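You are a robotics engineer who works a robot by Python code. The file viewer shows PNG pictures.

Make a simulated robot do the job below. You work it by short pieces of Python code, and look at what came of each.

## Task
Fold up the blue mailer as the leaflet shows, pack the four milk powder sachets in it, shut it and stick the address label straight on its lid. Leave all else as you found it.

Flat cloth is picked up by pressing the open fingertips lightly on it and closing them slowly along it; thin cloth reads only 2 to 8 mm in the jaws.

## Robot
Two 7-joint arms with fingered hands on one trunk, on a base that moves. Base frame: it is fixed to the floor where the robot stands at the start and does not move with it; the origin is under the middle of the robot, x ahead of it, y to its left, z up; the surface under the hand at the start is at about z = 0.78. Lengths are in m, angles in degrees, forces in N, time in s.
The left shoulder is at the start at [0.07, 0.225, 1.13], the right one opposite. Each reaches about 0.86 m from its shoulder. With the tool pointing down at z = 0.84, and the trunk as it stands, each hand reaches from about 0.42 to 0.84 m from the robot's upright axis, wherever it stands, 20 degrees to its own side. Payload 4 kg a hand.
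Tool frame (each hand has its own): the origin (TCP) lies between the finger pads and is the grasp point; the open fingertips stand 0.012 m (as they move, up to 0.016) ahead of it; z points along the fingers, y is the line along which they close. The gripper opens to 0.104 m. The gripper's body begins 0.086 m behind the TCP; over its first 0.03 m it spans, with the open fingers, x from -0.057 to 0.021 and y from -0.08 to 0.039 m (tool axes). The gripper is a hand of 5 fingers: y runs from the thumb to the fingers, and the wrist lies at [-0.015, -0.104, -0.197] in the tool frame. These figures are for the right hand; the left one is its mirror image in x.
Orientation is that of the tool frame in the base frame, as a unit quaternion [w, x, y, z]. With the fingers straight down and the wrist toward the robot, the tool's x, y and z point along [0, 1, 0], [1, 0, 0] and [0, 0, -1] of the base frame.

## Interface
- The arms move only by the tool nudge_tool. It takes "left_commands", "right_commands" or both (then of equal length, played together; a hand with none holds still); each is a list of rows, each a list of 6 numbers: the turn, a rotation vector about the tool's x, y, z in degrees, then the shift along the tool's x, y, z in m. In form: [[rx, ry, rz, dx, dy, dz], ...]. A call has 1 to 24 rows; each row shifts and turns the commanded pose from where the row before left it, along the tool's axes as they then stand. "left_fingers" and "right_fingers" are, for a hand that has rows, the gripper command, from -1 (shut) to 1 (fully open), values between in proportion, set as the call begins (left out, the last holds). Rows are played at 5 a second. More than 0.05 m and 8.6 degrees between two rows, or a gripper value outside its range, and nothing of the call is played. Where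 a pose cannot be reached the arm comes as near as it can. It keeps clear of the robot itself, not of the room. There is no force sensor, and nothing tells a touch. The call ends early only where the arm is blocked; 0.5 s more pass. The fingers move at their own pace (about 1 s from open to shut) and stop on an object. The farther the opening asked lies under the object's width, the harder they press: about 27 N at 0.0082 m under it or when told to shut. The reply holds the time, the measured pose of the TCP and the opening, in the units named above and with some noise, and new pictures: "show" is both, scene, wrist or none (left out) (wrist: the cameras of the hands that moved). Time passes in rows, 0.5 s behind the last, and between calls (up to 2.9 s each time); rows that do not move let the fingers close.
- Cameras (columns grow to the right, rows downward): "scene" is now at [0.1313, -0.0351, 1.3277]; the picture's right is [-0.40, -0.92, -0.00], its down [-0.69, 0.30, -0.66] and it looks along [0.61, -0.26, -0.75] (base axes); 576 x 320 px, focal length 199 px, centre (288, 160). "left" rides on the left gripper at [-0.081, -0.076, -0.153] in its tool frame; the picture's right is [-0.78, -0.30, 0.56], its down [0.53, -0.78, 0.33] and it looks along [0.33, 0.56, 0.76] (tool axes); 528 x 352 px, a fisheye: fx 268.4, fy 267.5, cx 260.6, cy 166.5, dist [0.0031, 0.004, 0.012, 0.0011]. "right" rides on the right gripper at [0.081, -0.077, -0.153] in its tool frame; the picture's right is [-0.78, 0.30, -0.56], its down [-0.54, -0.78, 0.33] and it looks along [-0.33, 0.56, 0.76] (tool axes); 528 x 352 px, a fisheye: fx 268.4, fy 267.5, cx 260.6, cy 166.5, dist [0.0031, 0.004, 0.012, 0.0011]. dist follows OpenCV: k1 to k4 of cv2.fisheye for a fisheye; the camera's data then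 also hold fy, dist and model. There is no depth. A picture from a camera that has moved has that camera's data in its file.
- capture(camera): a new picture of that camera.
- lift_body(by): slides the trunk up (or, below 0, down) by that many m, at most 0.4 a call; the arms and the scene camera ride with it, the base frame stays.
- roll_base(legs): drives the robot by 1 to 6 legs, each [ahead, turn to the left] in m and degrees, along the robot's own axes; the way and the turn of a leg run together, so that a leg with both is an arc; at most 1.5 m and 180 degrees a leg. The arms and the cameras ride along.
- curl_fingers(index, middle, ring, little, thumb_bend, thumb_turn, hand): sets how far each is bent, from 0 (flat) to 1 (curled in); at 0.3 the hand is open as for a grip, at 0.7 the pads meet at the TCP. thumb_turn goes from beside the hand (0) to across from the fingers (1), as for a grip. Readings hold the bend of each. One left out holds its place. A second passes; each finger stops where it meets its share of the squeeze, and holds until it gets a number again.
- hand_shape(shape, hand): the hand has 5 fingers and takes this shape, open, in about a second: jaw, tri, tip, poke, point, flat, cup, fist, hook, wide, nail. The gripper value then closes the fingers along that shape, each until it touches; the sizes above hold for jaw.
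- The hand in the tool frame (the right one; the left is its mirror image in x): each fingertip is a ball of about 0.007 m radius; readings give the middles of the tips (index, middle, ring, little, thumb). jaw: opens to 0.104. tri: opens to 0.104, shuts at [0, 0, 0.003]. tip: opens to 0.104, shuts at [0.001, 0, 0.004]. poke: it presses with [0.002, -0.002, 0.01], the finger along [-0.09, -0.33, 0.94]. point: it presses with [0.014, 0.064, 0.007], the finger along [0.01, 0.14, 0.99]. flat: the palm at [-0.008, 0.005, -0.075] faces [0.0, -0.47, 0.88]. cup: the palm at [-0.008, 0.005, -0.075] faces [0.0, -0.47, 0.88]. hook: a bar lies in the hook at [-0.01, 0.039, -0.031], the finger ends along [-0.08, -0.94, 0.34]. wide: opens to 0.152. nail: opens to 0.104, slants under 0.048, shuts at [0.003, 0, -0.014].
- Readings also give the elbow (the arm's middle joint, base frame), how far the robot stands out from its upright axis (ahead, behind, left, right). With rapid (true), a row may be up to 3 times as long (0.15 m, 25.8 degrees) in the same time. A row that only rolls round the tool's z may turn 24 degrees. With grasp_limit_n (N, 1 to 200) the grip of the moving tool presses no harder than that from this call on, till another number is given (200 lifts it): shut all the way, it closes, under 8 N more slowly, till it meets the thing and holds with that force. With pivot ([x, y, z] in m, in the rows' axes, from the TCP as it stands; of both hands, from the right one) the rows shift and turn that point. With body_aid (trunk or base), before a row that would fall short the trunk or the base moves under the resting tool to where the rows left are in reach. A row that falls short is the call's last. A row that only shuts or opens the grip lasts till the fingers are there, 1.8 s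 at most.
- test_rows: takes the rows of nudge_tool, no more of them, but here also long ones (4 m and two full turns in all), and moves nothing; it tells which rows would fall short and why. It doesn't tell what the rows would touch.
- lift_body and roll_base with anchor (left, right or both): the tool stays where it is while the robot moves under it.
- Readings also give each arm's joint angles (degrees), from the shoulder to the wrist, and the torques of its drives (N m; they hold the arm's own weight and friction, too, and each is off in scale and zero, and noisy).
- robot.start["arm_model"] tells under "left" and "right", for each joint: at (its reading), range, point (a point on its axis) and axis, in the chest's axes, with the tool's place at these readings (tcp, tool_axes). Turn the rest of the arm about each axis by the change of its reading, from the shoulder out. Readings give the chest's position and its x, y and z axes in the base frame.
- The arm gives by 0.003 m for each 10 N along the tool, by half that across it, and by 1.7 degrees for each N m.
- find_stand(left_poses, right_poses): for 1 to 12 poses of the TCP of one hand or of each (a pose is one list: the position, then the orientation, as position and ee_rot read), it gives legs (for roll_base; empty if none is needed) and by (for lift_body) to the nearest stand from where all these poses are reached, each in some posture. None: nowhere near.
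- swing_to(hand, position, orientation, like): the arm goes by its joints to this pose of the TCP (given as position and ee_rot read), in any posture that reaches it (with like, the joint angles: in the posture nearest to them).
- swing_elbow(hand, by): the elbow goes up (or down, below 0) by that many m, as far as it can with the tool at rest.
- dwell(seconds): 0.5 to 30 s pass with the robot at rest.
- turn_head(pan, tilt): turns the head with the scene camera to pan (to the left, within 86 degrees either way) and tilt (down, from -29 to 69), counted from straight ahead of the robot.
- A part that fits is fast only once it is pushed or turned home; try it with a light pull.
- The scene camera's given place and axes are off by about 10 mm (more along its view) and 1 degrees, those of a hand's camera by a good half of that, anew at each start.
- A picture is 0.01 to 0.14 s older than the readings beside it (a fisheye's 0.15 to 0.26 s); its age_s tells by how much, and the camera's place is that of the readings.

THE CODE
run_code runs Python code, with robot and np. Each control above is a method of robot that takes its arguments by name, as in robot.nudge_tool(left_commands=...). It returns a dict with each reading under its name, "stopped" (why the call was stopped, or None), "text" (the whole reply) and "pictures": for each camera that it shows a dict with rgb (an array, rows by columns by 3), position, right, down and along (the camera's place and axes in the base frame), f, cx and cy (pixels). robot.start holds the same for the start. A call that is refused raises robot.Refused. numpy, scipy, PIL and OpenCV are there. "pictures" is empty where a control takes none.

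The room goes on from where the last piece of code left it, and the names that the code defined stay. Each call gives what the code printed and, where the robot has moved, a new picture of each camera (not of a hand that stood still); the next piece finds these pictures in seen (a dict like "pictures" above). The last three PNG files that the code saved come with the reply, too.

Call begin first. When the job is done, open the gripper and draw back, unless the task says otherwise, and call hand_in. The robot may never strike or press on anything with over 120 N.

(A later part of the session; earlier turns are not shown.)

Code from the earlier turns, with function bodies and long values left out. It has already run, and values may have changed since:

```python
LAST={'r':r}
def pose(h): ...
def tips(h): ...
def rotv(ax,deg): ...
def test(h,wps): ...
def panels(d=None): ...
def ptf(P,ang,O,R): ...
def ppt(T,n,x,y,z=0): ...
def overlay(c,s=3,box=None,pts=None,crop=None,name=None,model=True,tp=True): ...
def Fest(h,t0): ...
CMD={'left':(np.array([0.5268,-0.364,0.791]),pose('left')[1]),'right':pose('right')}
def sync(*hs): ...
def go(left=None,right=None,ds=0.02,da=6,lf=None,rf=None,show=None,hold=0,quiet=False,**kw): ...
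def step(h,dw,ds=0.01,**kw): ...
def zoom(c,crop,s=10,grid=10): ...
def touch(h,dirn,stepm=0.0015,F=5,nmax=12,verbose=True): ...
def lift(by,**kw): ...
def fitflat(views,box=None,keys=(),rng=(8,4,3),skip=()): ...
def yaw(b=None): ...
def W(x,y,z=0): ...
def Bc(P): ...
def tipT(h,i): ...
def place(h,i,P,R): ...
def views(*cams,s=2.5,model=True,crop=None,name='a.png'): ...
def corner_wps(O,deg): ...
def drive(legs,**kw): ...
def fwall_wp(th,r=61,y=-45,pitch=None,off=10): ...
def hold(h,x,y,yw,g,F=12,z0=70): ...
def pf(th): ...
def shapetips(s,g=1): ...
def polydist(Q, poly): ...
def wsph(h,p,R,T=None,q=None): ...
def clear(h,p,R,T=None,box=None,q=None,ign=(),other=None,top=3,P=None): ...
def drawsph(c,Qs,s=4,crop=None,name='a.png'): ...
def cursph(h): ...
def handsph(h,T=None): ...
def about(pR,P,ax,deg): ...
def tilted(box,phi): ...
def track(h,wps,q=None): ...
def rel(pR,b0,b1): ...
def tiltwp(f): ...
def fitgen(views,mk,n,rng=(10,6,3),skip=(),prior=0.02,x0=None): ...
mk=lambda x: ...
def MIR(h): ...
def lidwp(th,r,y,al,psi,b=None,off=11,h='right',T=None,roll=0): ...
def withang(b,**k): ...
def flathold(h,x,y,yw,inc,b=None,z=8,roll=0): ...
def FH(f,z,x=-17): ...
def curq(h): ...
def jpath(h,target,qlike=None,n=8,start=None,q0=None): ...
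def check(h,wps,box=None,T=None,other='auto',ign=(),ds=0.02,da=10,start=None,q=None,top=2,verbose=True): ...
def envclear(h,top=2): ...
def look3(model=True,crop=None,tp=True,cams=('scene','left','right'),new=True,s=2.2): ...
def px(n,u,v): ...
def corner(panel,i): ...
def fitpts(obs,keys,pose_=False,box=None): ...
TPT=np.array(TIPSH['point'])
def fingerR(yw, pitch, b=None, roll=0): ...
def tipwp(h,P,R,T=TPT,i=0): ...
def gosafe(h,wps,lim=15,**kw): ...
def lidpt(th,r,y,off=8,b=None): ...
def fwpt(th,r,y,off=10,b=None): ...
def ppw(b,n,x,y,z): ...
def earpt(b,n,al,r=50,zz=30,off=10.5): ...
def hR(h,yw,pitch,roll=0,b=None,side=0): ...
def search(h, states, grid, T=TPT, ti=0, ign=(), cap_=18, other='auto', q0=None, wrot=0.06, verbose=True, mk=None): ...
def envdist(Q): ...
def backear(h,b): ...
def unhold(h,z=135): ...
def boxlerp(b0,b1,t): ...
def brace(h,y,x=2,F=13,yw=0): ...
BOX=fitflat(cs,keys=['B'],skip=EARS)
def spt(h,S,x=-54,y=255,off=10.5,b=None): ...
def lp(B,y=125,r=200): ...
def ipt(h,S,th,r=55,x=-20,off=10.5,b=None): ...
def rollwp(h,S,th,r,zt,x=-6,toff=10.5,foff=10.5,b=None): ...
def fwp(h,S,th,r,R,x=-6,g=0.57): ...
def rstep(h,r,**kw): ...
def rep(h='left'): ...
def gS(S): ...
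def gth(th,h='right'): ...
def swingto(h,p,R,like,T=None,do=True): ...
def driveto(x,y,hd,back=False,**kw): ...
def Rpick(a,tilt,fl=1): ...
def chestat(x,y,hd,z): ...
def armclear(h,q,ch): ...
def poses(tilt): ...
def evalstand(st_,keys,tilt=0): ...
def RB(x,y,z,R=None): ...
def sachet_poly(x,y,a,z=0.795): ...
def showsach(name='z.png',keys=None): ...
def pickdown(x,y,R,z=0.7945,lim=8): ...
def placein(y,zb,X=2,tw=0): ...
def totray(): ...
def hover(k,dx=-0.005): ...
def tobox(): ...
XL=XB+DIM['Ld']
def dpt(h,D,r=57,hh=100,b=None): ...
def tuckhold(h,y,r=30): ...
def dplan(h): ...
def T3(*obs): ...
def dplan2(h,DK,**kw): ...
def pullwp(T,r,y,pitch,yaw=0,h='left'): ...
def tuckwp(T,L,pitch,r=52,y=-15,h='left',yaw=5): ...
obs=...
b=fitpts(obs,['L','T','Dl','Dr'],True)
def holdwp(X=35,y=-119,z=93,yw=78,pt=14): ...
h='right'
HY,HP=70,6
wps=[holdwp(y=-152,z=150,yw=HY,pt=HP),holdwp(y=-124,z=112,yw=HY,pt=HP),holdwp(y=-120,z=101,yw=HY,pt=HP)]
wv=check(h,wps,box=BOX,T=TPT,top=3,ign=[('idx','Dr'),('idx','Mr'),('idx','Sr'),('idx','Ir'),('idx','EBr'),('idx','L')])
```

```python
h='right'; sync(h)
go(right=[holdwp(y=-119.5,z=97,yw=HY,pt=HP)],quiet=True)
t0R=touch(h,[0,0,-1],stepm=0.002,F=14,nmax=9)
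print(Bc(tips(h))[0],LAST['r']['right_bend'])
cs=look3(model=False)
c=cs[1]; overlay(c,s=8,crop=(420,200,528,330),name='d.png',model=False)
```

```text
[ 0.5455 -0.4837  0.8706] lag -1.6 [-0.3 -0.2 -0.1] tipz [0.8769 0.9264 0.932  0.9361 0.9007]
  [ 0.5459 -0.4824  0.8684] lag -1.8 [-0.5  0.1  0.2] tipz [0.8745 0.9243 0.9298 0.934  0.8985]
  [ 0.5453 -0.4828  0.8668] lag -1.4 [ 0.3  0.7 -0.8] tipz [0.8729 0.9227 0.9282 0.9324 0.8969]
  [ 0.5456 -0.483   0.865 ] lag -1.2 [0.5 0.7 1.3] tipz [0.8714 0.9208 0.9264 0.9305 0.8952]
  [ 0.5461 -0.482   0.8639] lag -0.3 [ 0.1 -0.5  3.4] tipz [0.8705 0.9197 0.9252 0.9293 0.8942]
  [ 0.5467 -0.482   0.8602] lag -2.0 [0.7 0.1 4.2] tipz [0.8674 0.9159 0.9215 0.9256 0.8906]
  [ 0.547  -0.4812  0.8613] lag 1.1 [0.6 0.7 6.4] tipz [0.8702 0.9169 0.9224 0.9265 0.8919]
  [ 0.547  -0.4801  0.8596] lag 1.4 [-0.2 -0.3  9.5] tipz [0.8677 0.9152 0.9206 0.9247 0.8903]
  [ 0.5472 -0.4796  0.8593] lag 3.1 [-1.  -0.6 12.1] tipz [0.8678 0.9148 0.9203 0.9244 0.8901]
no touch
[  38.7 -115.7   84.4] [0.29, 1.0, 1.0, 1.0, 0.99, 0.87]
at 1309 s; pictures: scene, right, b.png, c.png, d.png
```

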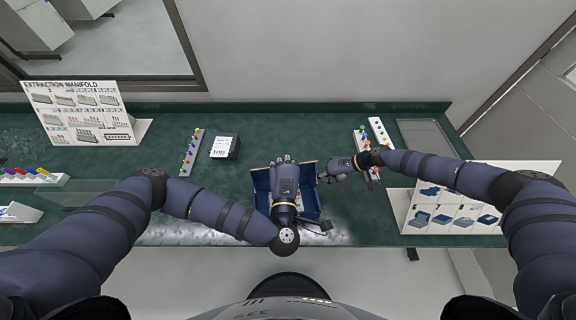

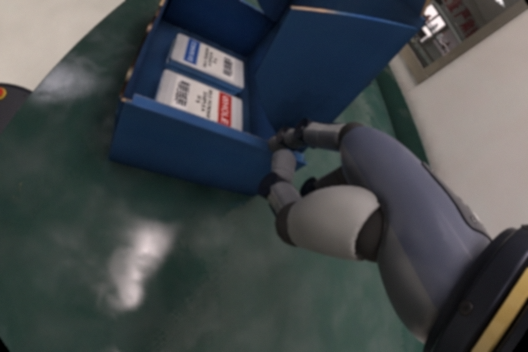

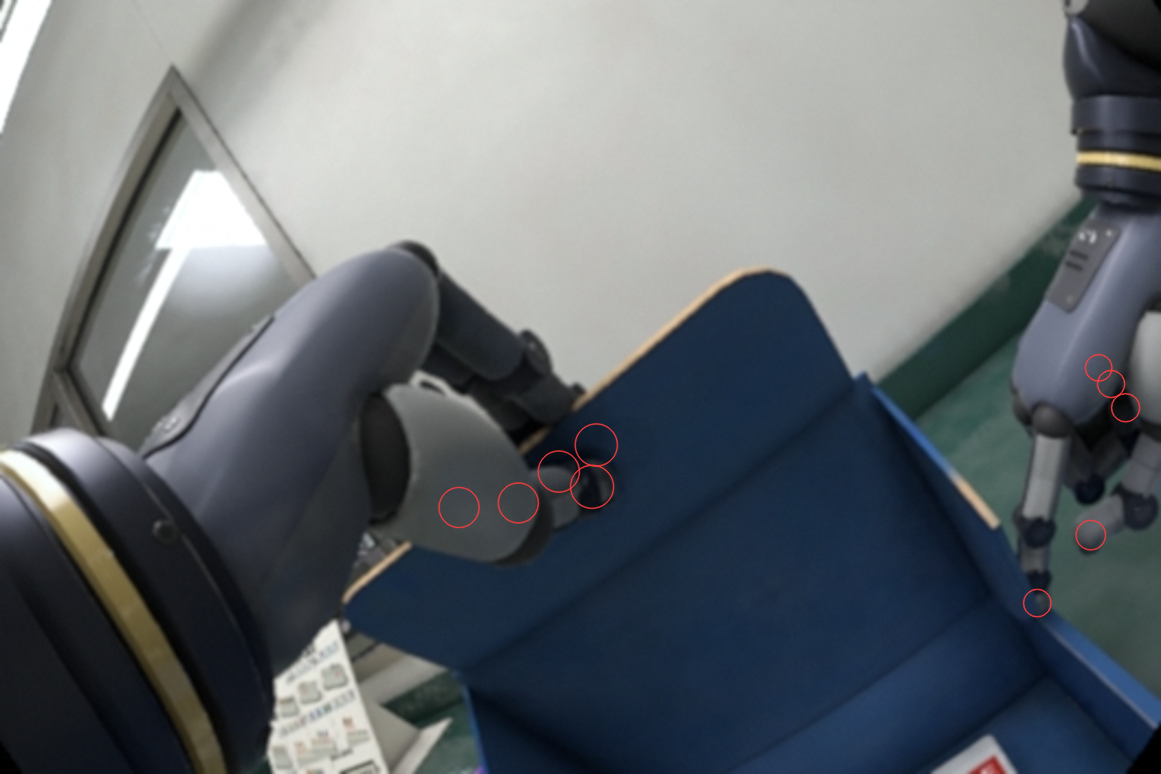

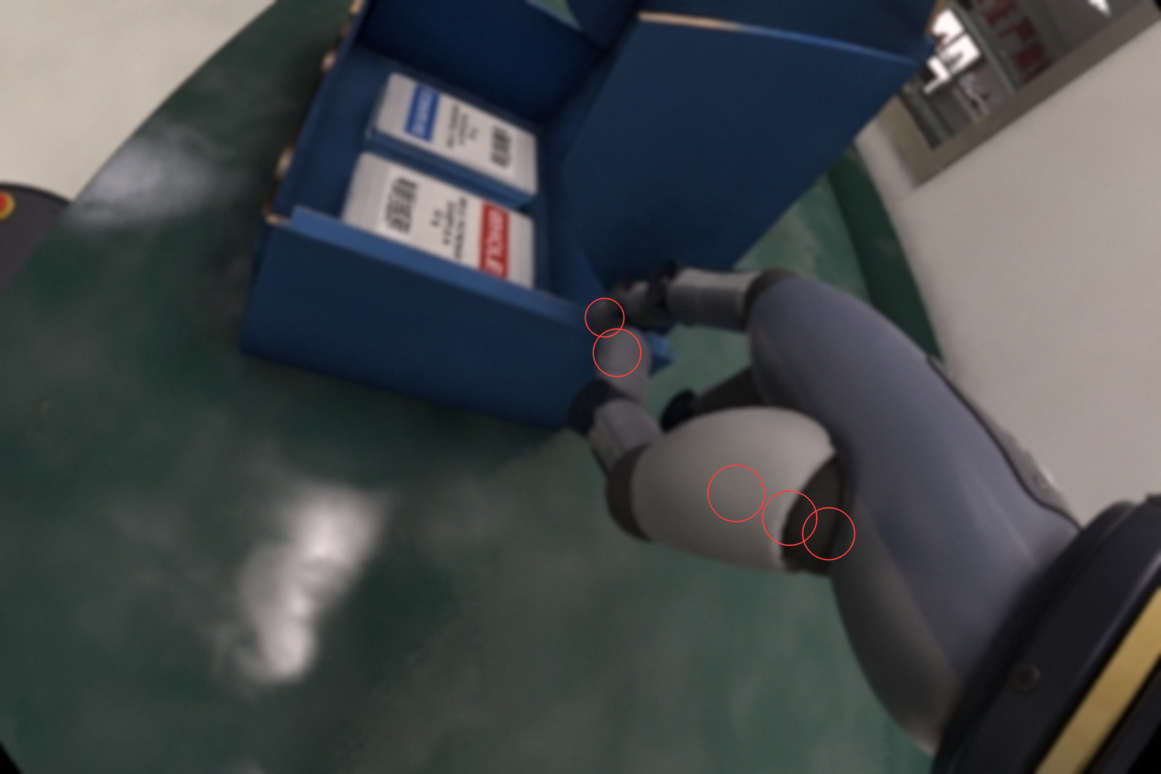

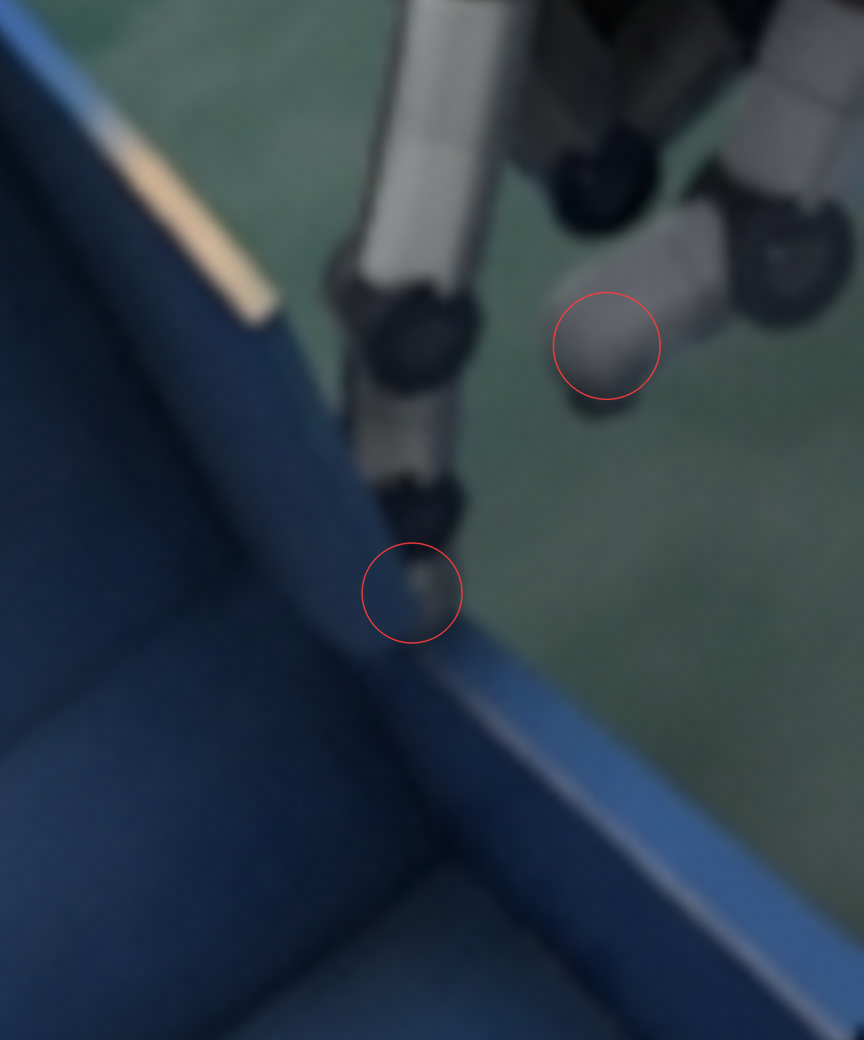

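```python
h='left'
step('right',[0,0,-0.001],quiet=True); print(Fest('right',t0R).round(1))
def inpanel(n,P,b=None):
    b=b or BOX; TT=ptf(panels(),b['ang'],b['O'],b['R']); o=ppt(TT,n,0,0,0); A=np.array([ppt(TT,n,*e)-o for e in np.eye(3)]).T
    return np.linalg.solve(A,np.array(P)-o)
p0,R0=CMD[h]; pin=p0+R0[:,2]*0.004; loc=inpanel('T',pin); print(loc-[XL,0,0])
def tk(T,L,pitch,p_now=55):
    b=withang(BOX,T=T,L=L); R=rotv(BOX['R'][:,1],-(pitch-p_now))@R0
    return (ppw(b,'T',*loc)-R[:,2]*0.004,R),b
TK=[(34,15,57),(47,13,60),(60,12,64),(75,12,70),(90,12,78),(103,12,87)]
P=[tk(*k) for k in TK]
check('left',[p[0] for p in P],box=[p[1] for p in P],T=shapetips('jaw',-0.9),ign=[('tip','T')],top=3)
for k,(w,b) in list(zip(TK,P))[:3]:
    go(left=[w],ds=0.006,da=4,quiet=True)
    print(k,((pose('left')[0]-CMD['left'][0])*1000).round(1),Fest('right',t0R).round(1),LAST['r']['left_bend'])
    BOX['ang'].update(T=k[0],L=k[1])
cs=look3()
```

```text
[-0.8  0.1 12.3]
[ 55.1041 -15.1321  -3.9586]
0 [(10.8, 'T', 'idx_d'), (47.0, 'L', 'thb_tip'), (100.3, 'Dr', 'idx_tip')] marg 23  [ 33.  20. -92. 111. -62. -92.  83.]
1 [(13.3, 'T', 'idx_d'), (48.5, 'L', 'thb_tip'), (97.5, 'Dr', 'idx_tip')] marg 33  [ 21.  19. -82. 108. -73. -82.  81.]
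2 [(12.7, 'T', 'thb_d'), (48.0, 'L', 'mid_tip'), (93.4, 'Dr', 'idx_tip')] marg 39  [ 15.  18. -77. 104. -83. -76.  84.]
3 [(9.7, 'T', 'thb_d'), (46.2, 'L', 'mid_tip'), (87.8, 'Dr', 'idx_tip')] marg 39  [ 11.  16. -75.  97. -94. -75.  91.]
4 [(7.6, 'T', 'thb_d'), (44.8, 'L', 'mid_tip'), (81.8, 'Dl', 'lit_tip')] marg 37  [  11.   14.  -75.   87. -104.  -78.  100.]
5 [(6.6, 'T', 'thb_d'), (44.0, 'L', 'mid_tip'), (69.4, 'F', 'cuff')] marg 30  [  13.   11.  -77.   74. -113.  -85.  108.]
(34, 15, 57) [-1.9 -0.5 -0.4] [-0.8  1.  11.1] [0.7, 0.71, 0.72, 0.72, 0.69, 1.0]
(47, 13, 60) [-1.6  1.   2.6] [-0.1  0.8 11.6] [0.7, 0.71, 0.72, 0.72, 0.69, 1.0]
(60, 12, 64) [-1.2  1.1  3.5] [ 1.   1.6 10.2] [0.7, 0.71, 0.72, 0.72, 0.69, 1.0]
at 1312 s; pictures: scene, right, left, a.png, b.png, c.png
```

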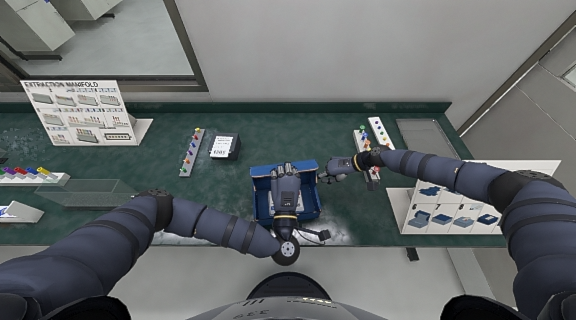

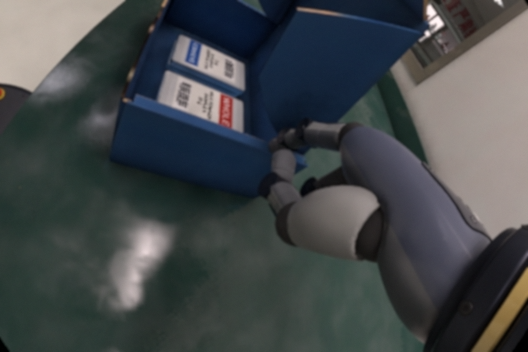

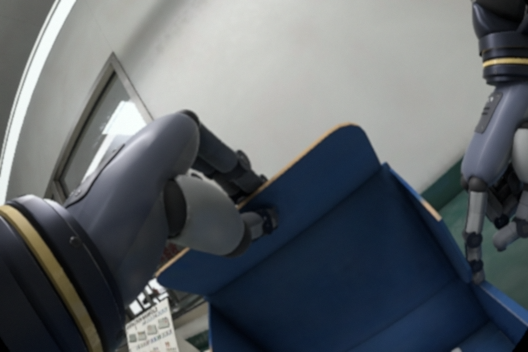

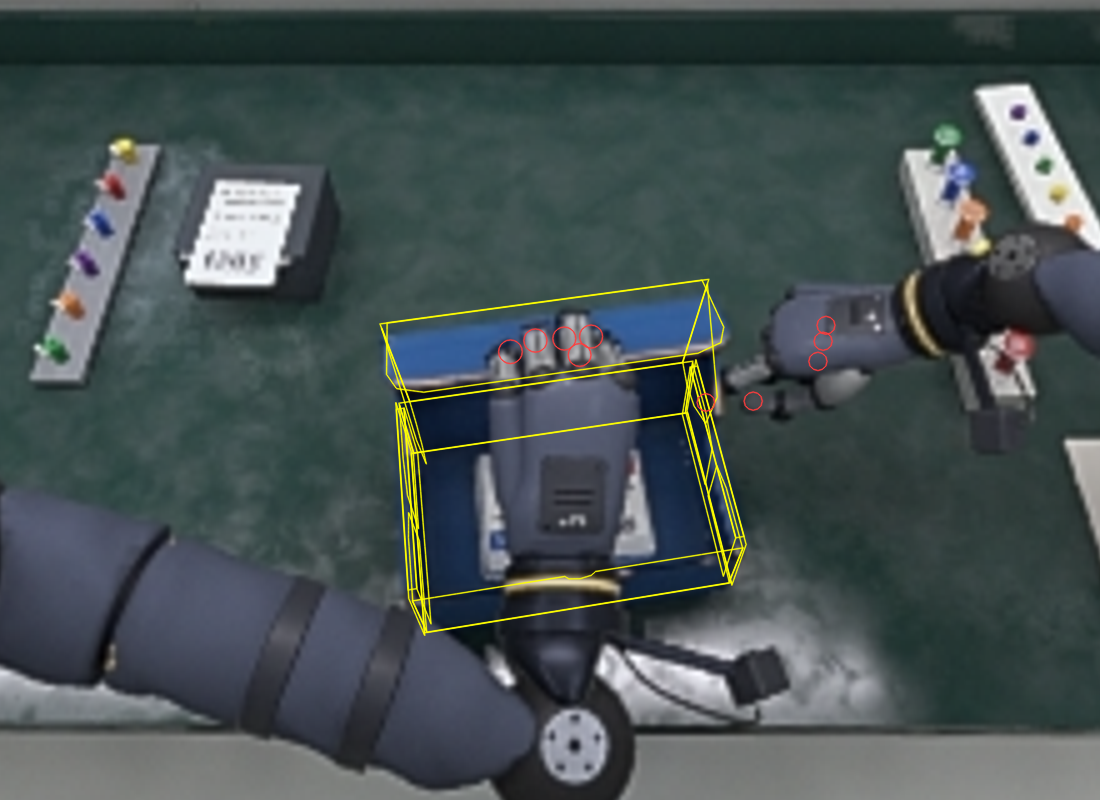

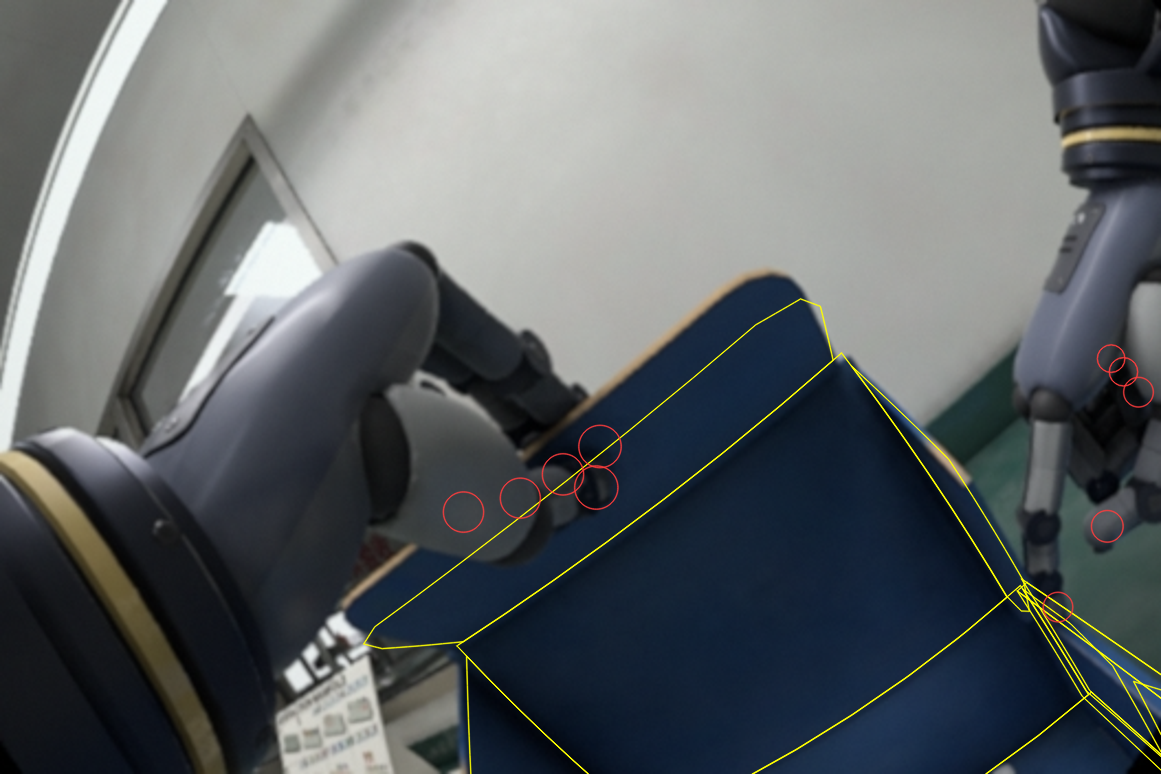

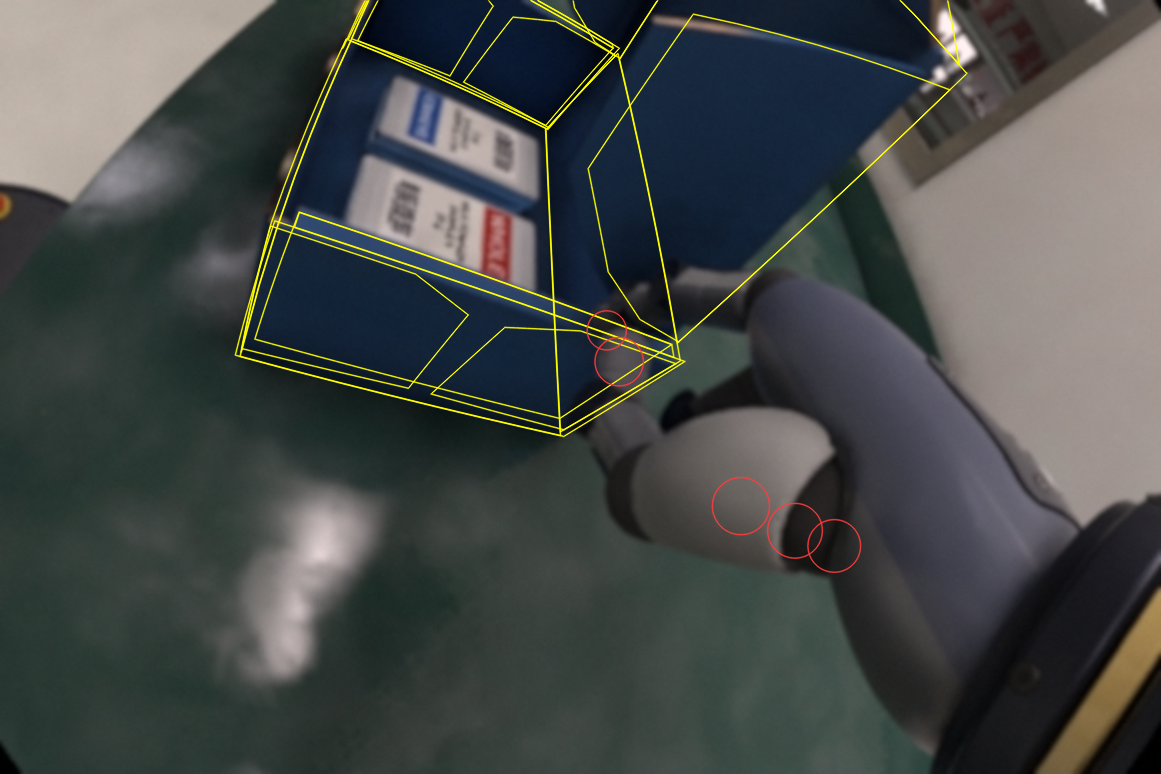

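```python
obs=[('b',768,271,'T',5),('b',342,605,'T',2),('b',843,360,'L',3),('b',462,653,'L',2),('b',968,482,'Dr',4),('c',653,20,'Dr',4),('a',712,297,'L',3),('a',381,340,'L',2)]
b=fitpts(obs,['L','T']); BOX.update(b)
p0,R0=CMD['left']; print(inpanel('T',pose('left')[0]+R0[:,2]*0.004)-[XL,0,0])
cs=look3(new=False)
```

```text
[ 0.4924 -0.3062  0.7834] yaw 8.0 {'F': 88.0, 'B': 88.0, 'L': 15.8, 'EFr': 90.0, 'EBr': 90.0, 'EBl': 90.0, 'EFl': 90.0, 'Sl': 90.0, 'Ml': 90.0, 'Il': 90.0, 'Sr': 90.0, 'Mr': 90.0, 'Ir': 90.0, 'Dl': 100.6, 'Dr': 94.6, 'T': 41.6} res [-0.2 -4.6 -0.7  3.6  2.  -2.6 -5.1  0.7  1.7 -3.3  0.7 -0.3 -0.2 -1.4 -0.1 -0.9]
[ 50.3078 -13.8659   0.5815]
at 1312 s; pictures: a.png, b.png, c.png
```

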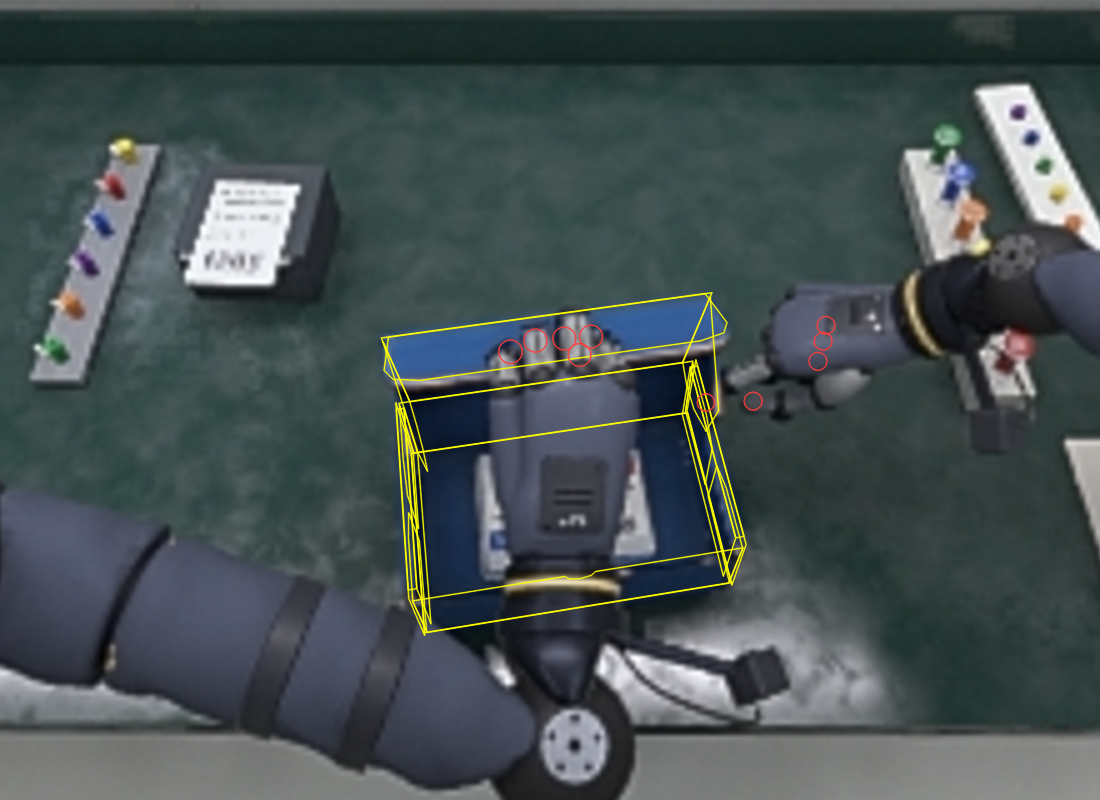

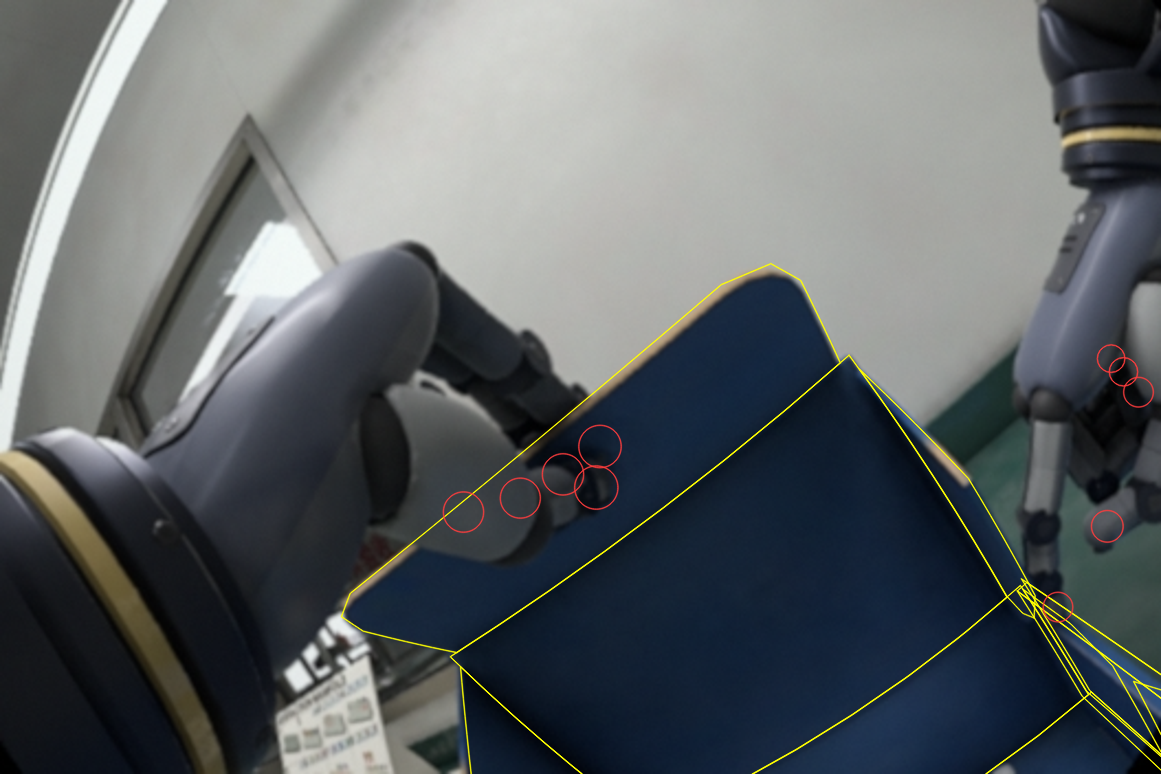

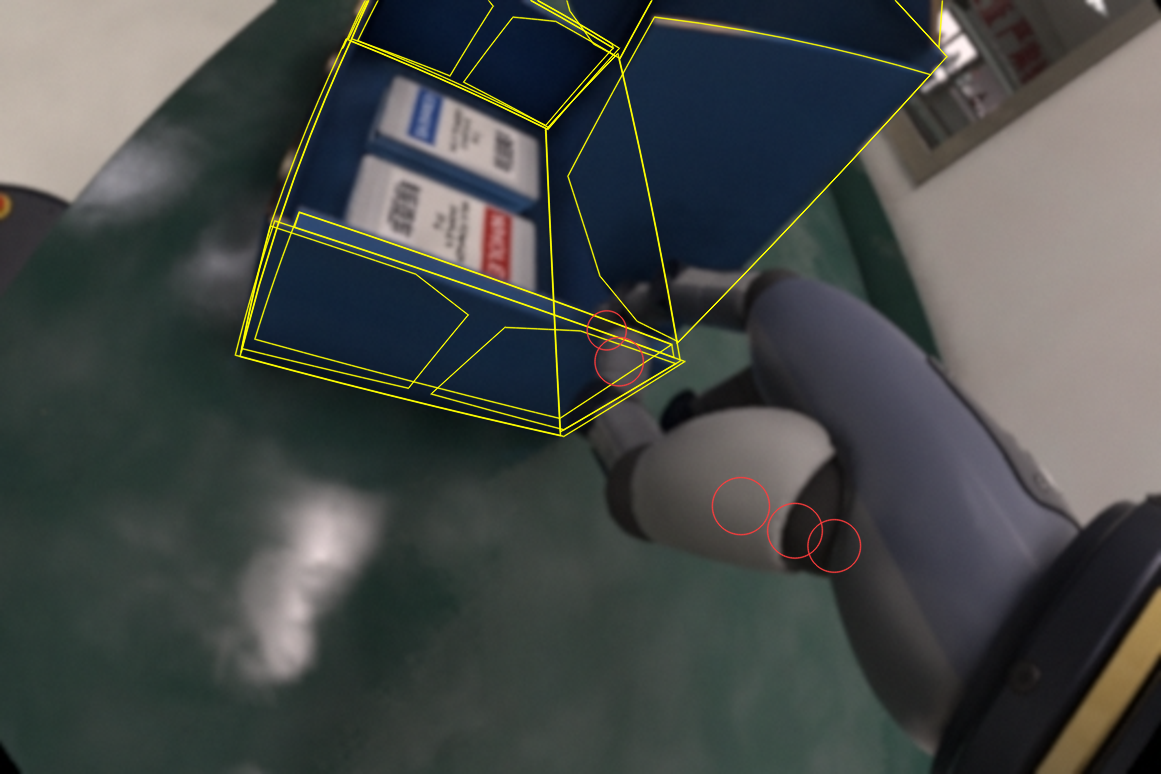

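```python
h='left'
p0,R0=CMD[h]; loc=np.array([XL+51,-14,-1.5])
def tk(T,L,pitch,p_now=64):
    b=withang(BOX,T=T,L=L); R=rotv(BOX['R'][:,1],-(pitch-p_now))@R0
    return (ppw(b,'T',*loc)-R[:,2]*0.004,R),b
TK=[(56,15,72),(70,15,80),(85,15,89),(104,14,98),(88,14,90),(72,14,82)]
P=[tk(*k) for k in TK]
wv=check('left',[p[0] for p in P],box=[p[1] for p in P],T=shapetips('jaw',-0.9),ign=[('','T')],top=3)
print(test('left',[p[0] for p in P]).split('\n')[0])
if wv>15:
    go(left=[p[0] for p in P],ds=0.007,da=4)
    go(left=[(None,None)],lf=0.0,hold=1,quiet=True)
    BOX['ang'].update(T=62,L=6); print(Fest('right',t0R).round(1))
    cs=look3()
```

```text
0 [(44.6, 'L', 'thb_tip'), (93.6, 'Dr', 'idx_tip'), (97.1, 'Dl', 'lit_tip')] marg 26  [ 26.  18. -92.  97. -83. -89.  92.]
1 [(44.0, 'L', 'mid_tip'), (89.0, 'Dr', 'idx_tip'), (89.9, 'Dl', 'lit_tip')] marg 30  [ 17.  16. -84.  87. -99. -85.  98.]
2 [(42.8, 'L', 'mid_tip'), (76.5, 'F', 'cuff'), (81.2, 'Dl', 'lit_tip')] marg 27  [  15.   12.  -81.   75. -111.  -88.  107.]
3 [(37.6, 'F', 'cuff'), (41.0, 'L', 'mid_tip'), (46.8, 'table', 'wrist')] marg 19  [  17.    6.  -80.   59. -118.  -96.  115.]
4 [(42.6, 'L', 'mid_tip'), (71.2, 'F', 'cuff'), (79.4, 'Dl', 'lit_tip')] marg 28  [  14.   11.  -78.   73. -114.  -87.  108.]
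5 [(44.2, 'L', 'mid_tip'), (88.4, 'Dr', 'idx_tip'), (88.6, 'Dl', 'lit_tip')] marg 36  [  11.   14.  -75.   85. -108.  -79.  101.]
every row is in reach
left at [ 0.4877 -0.3188  1.0179] err mm [-0.4  1.9 -0.1] deg 0.2 w 0.0 marg 20
[ 0.   0.2 12.3]
at 1318 s; pictures: scene, left, a.png, b.png, c.png
```

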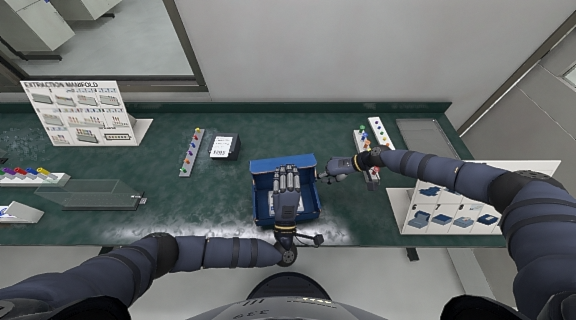

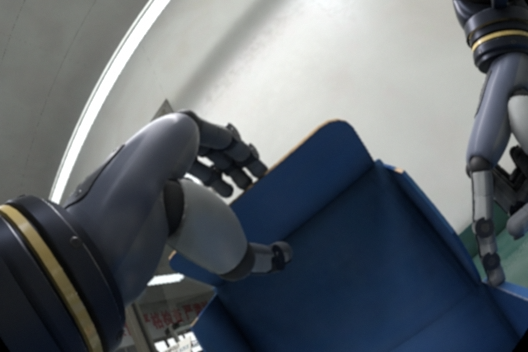

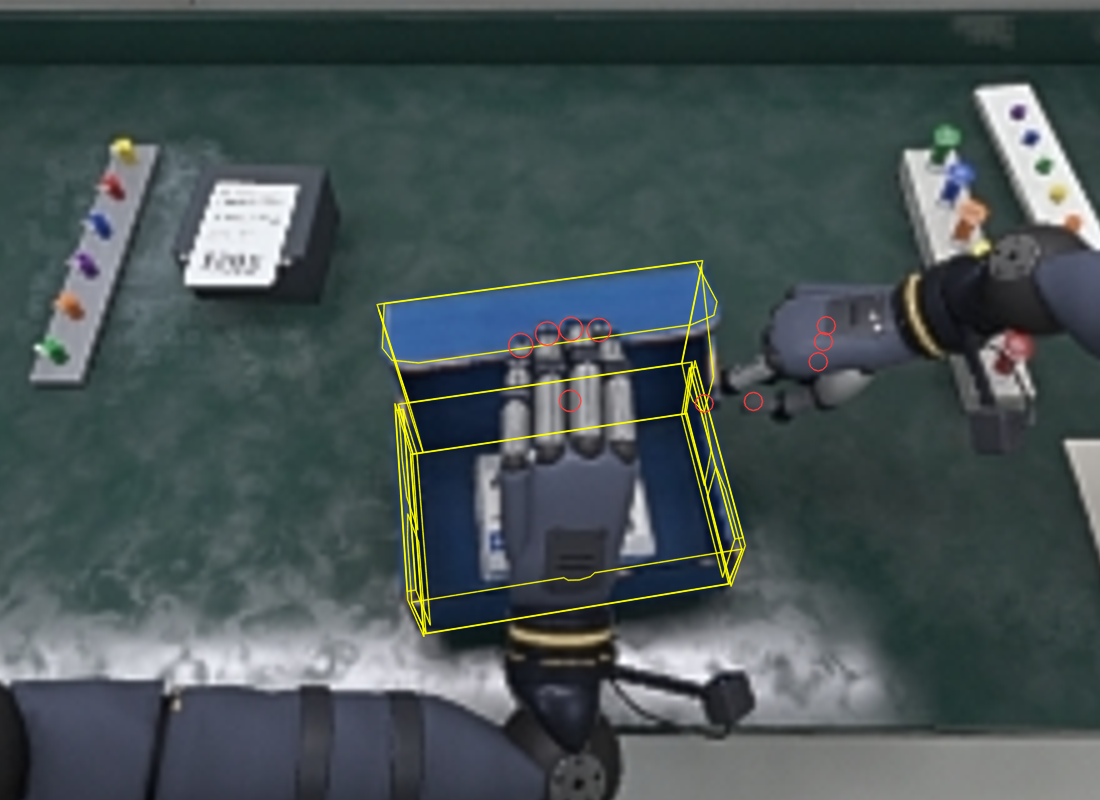

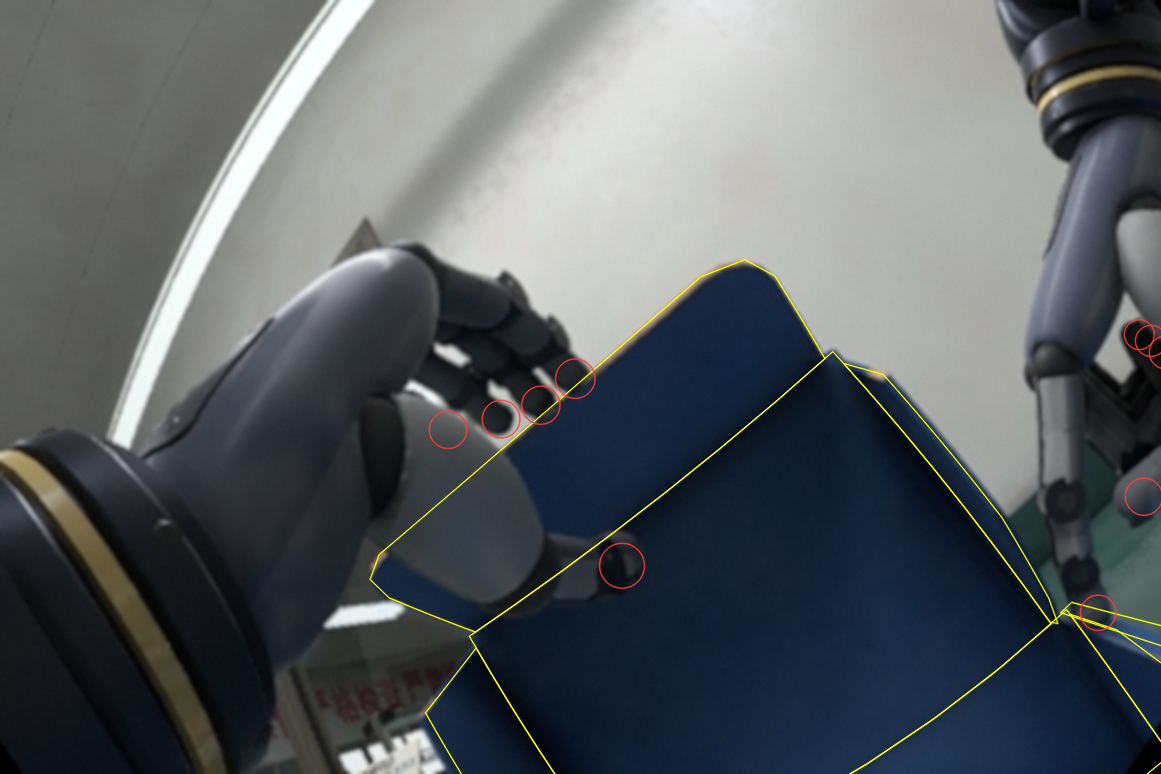

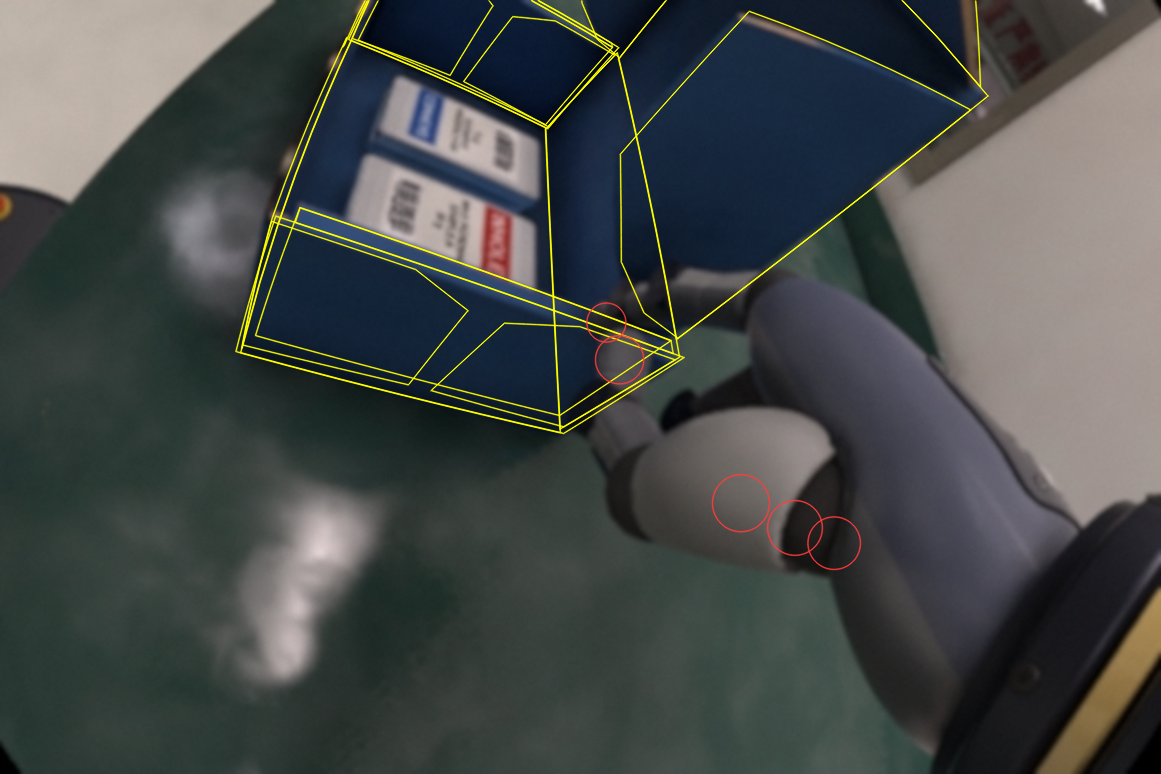

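```python
h='left'
p0,R0=CMD[h]; ay=BOX['R'][:,1]
wps=[(p0-R0[:,2]*0.012+[0,0,0.012],None),(p0-R0[:,2]*0.035+[0,0,0.025],rotv(ay,10)@R0),(W(-10,-12,310),rotv(ay,45)@R0)]
wv=check(h,wps,box=BOX,T=shapetips('jaw',0.6),top=3)
go(left=wps,lf=0.6,ds=0.012,da=6)
h='right'
go(right=[(CMD[h][0]+[0,0,0.016],None)],quiet=True); sync(h)
go(right=[holdwp(X=12,y=-122.5,z=97,yw=HY,pt=HP)],ds=0.01); print(Bc(tips(h))[0])
cs=look3()
```

```text
0 [(24.1, 'T', 'idx_tip'), (84.7, 'L', 'thb_tip'), (94.6, 'Dl', 'thb_tip')] marg 29  [  17.   16.  -85.   90. -101.  -86.   96.]
1 [(33.4, 'T', 'idx_tip'), (98.9, 'Dl', 'thb_tip'), (99.7, 'L', 'thb_tip')] marg 36  [  6.  17. -74. 103. -99. -75.  87.]
2 [(41.1, 'T', 'thb_tip'), (104.9, 'L', 'idx_tip'), (109.2, 'Dl', 'thb_tip')] marg 18  [  3.   5. -54. 126. -50. -73.  42.]
left at [ 0.4846 -0.3192  1.0925] err mm [ 0.5  0.3 -0.9] deg 0.5 w 0.0836 marg 18
right at [ 0.5222 -0.4876  0.874 ] err mm [-0.3  1.9 -0.2] deg 0.2 w 0.0 marg 50
[  12.5 -119.7   97.1]
at 1323 s; pictures: scene, right, left, a.png, b.png, c.png
```

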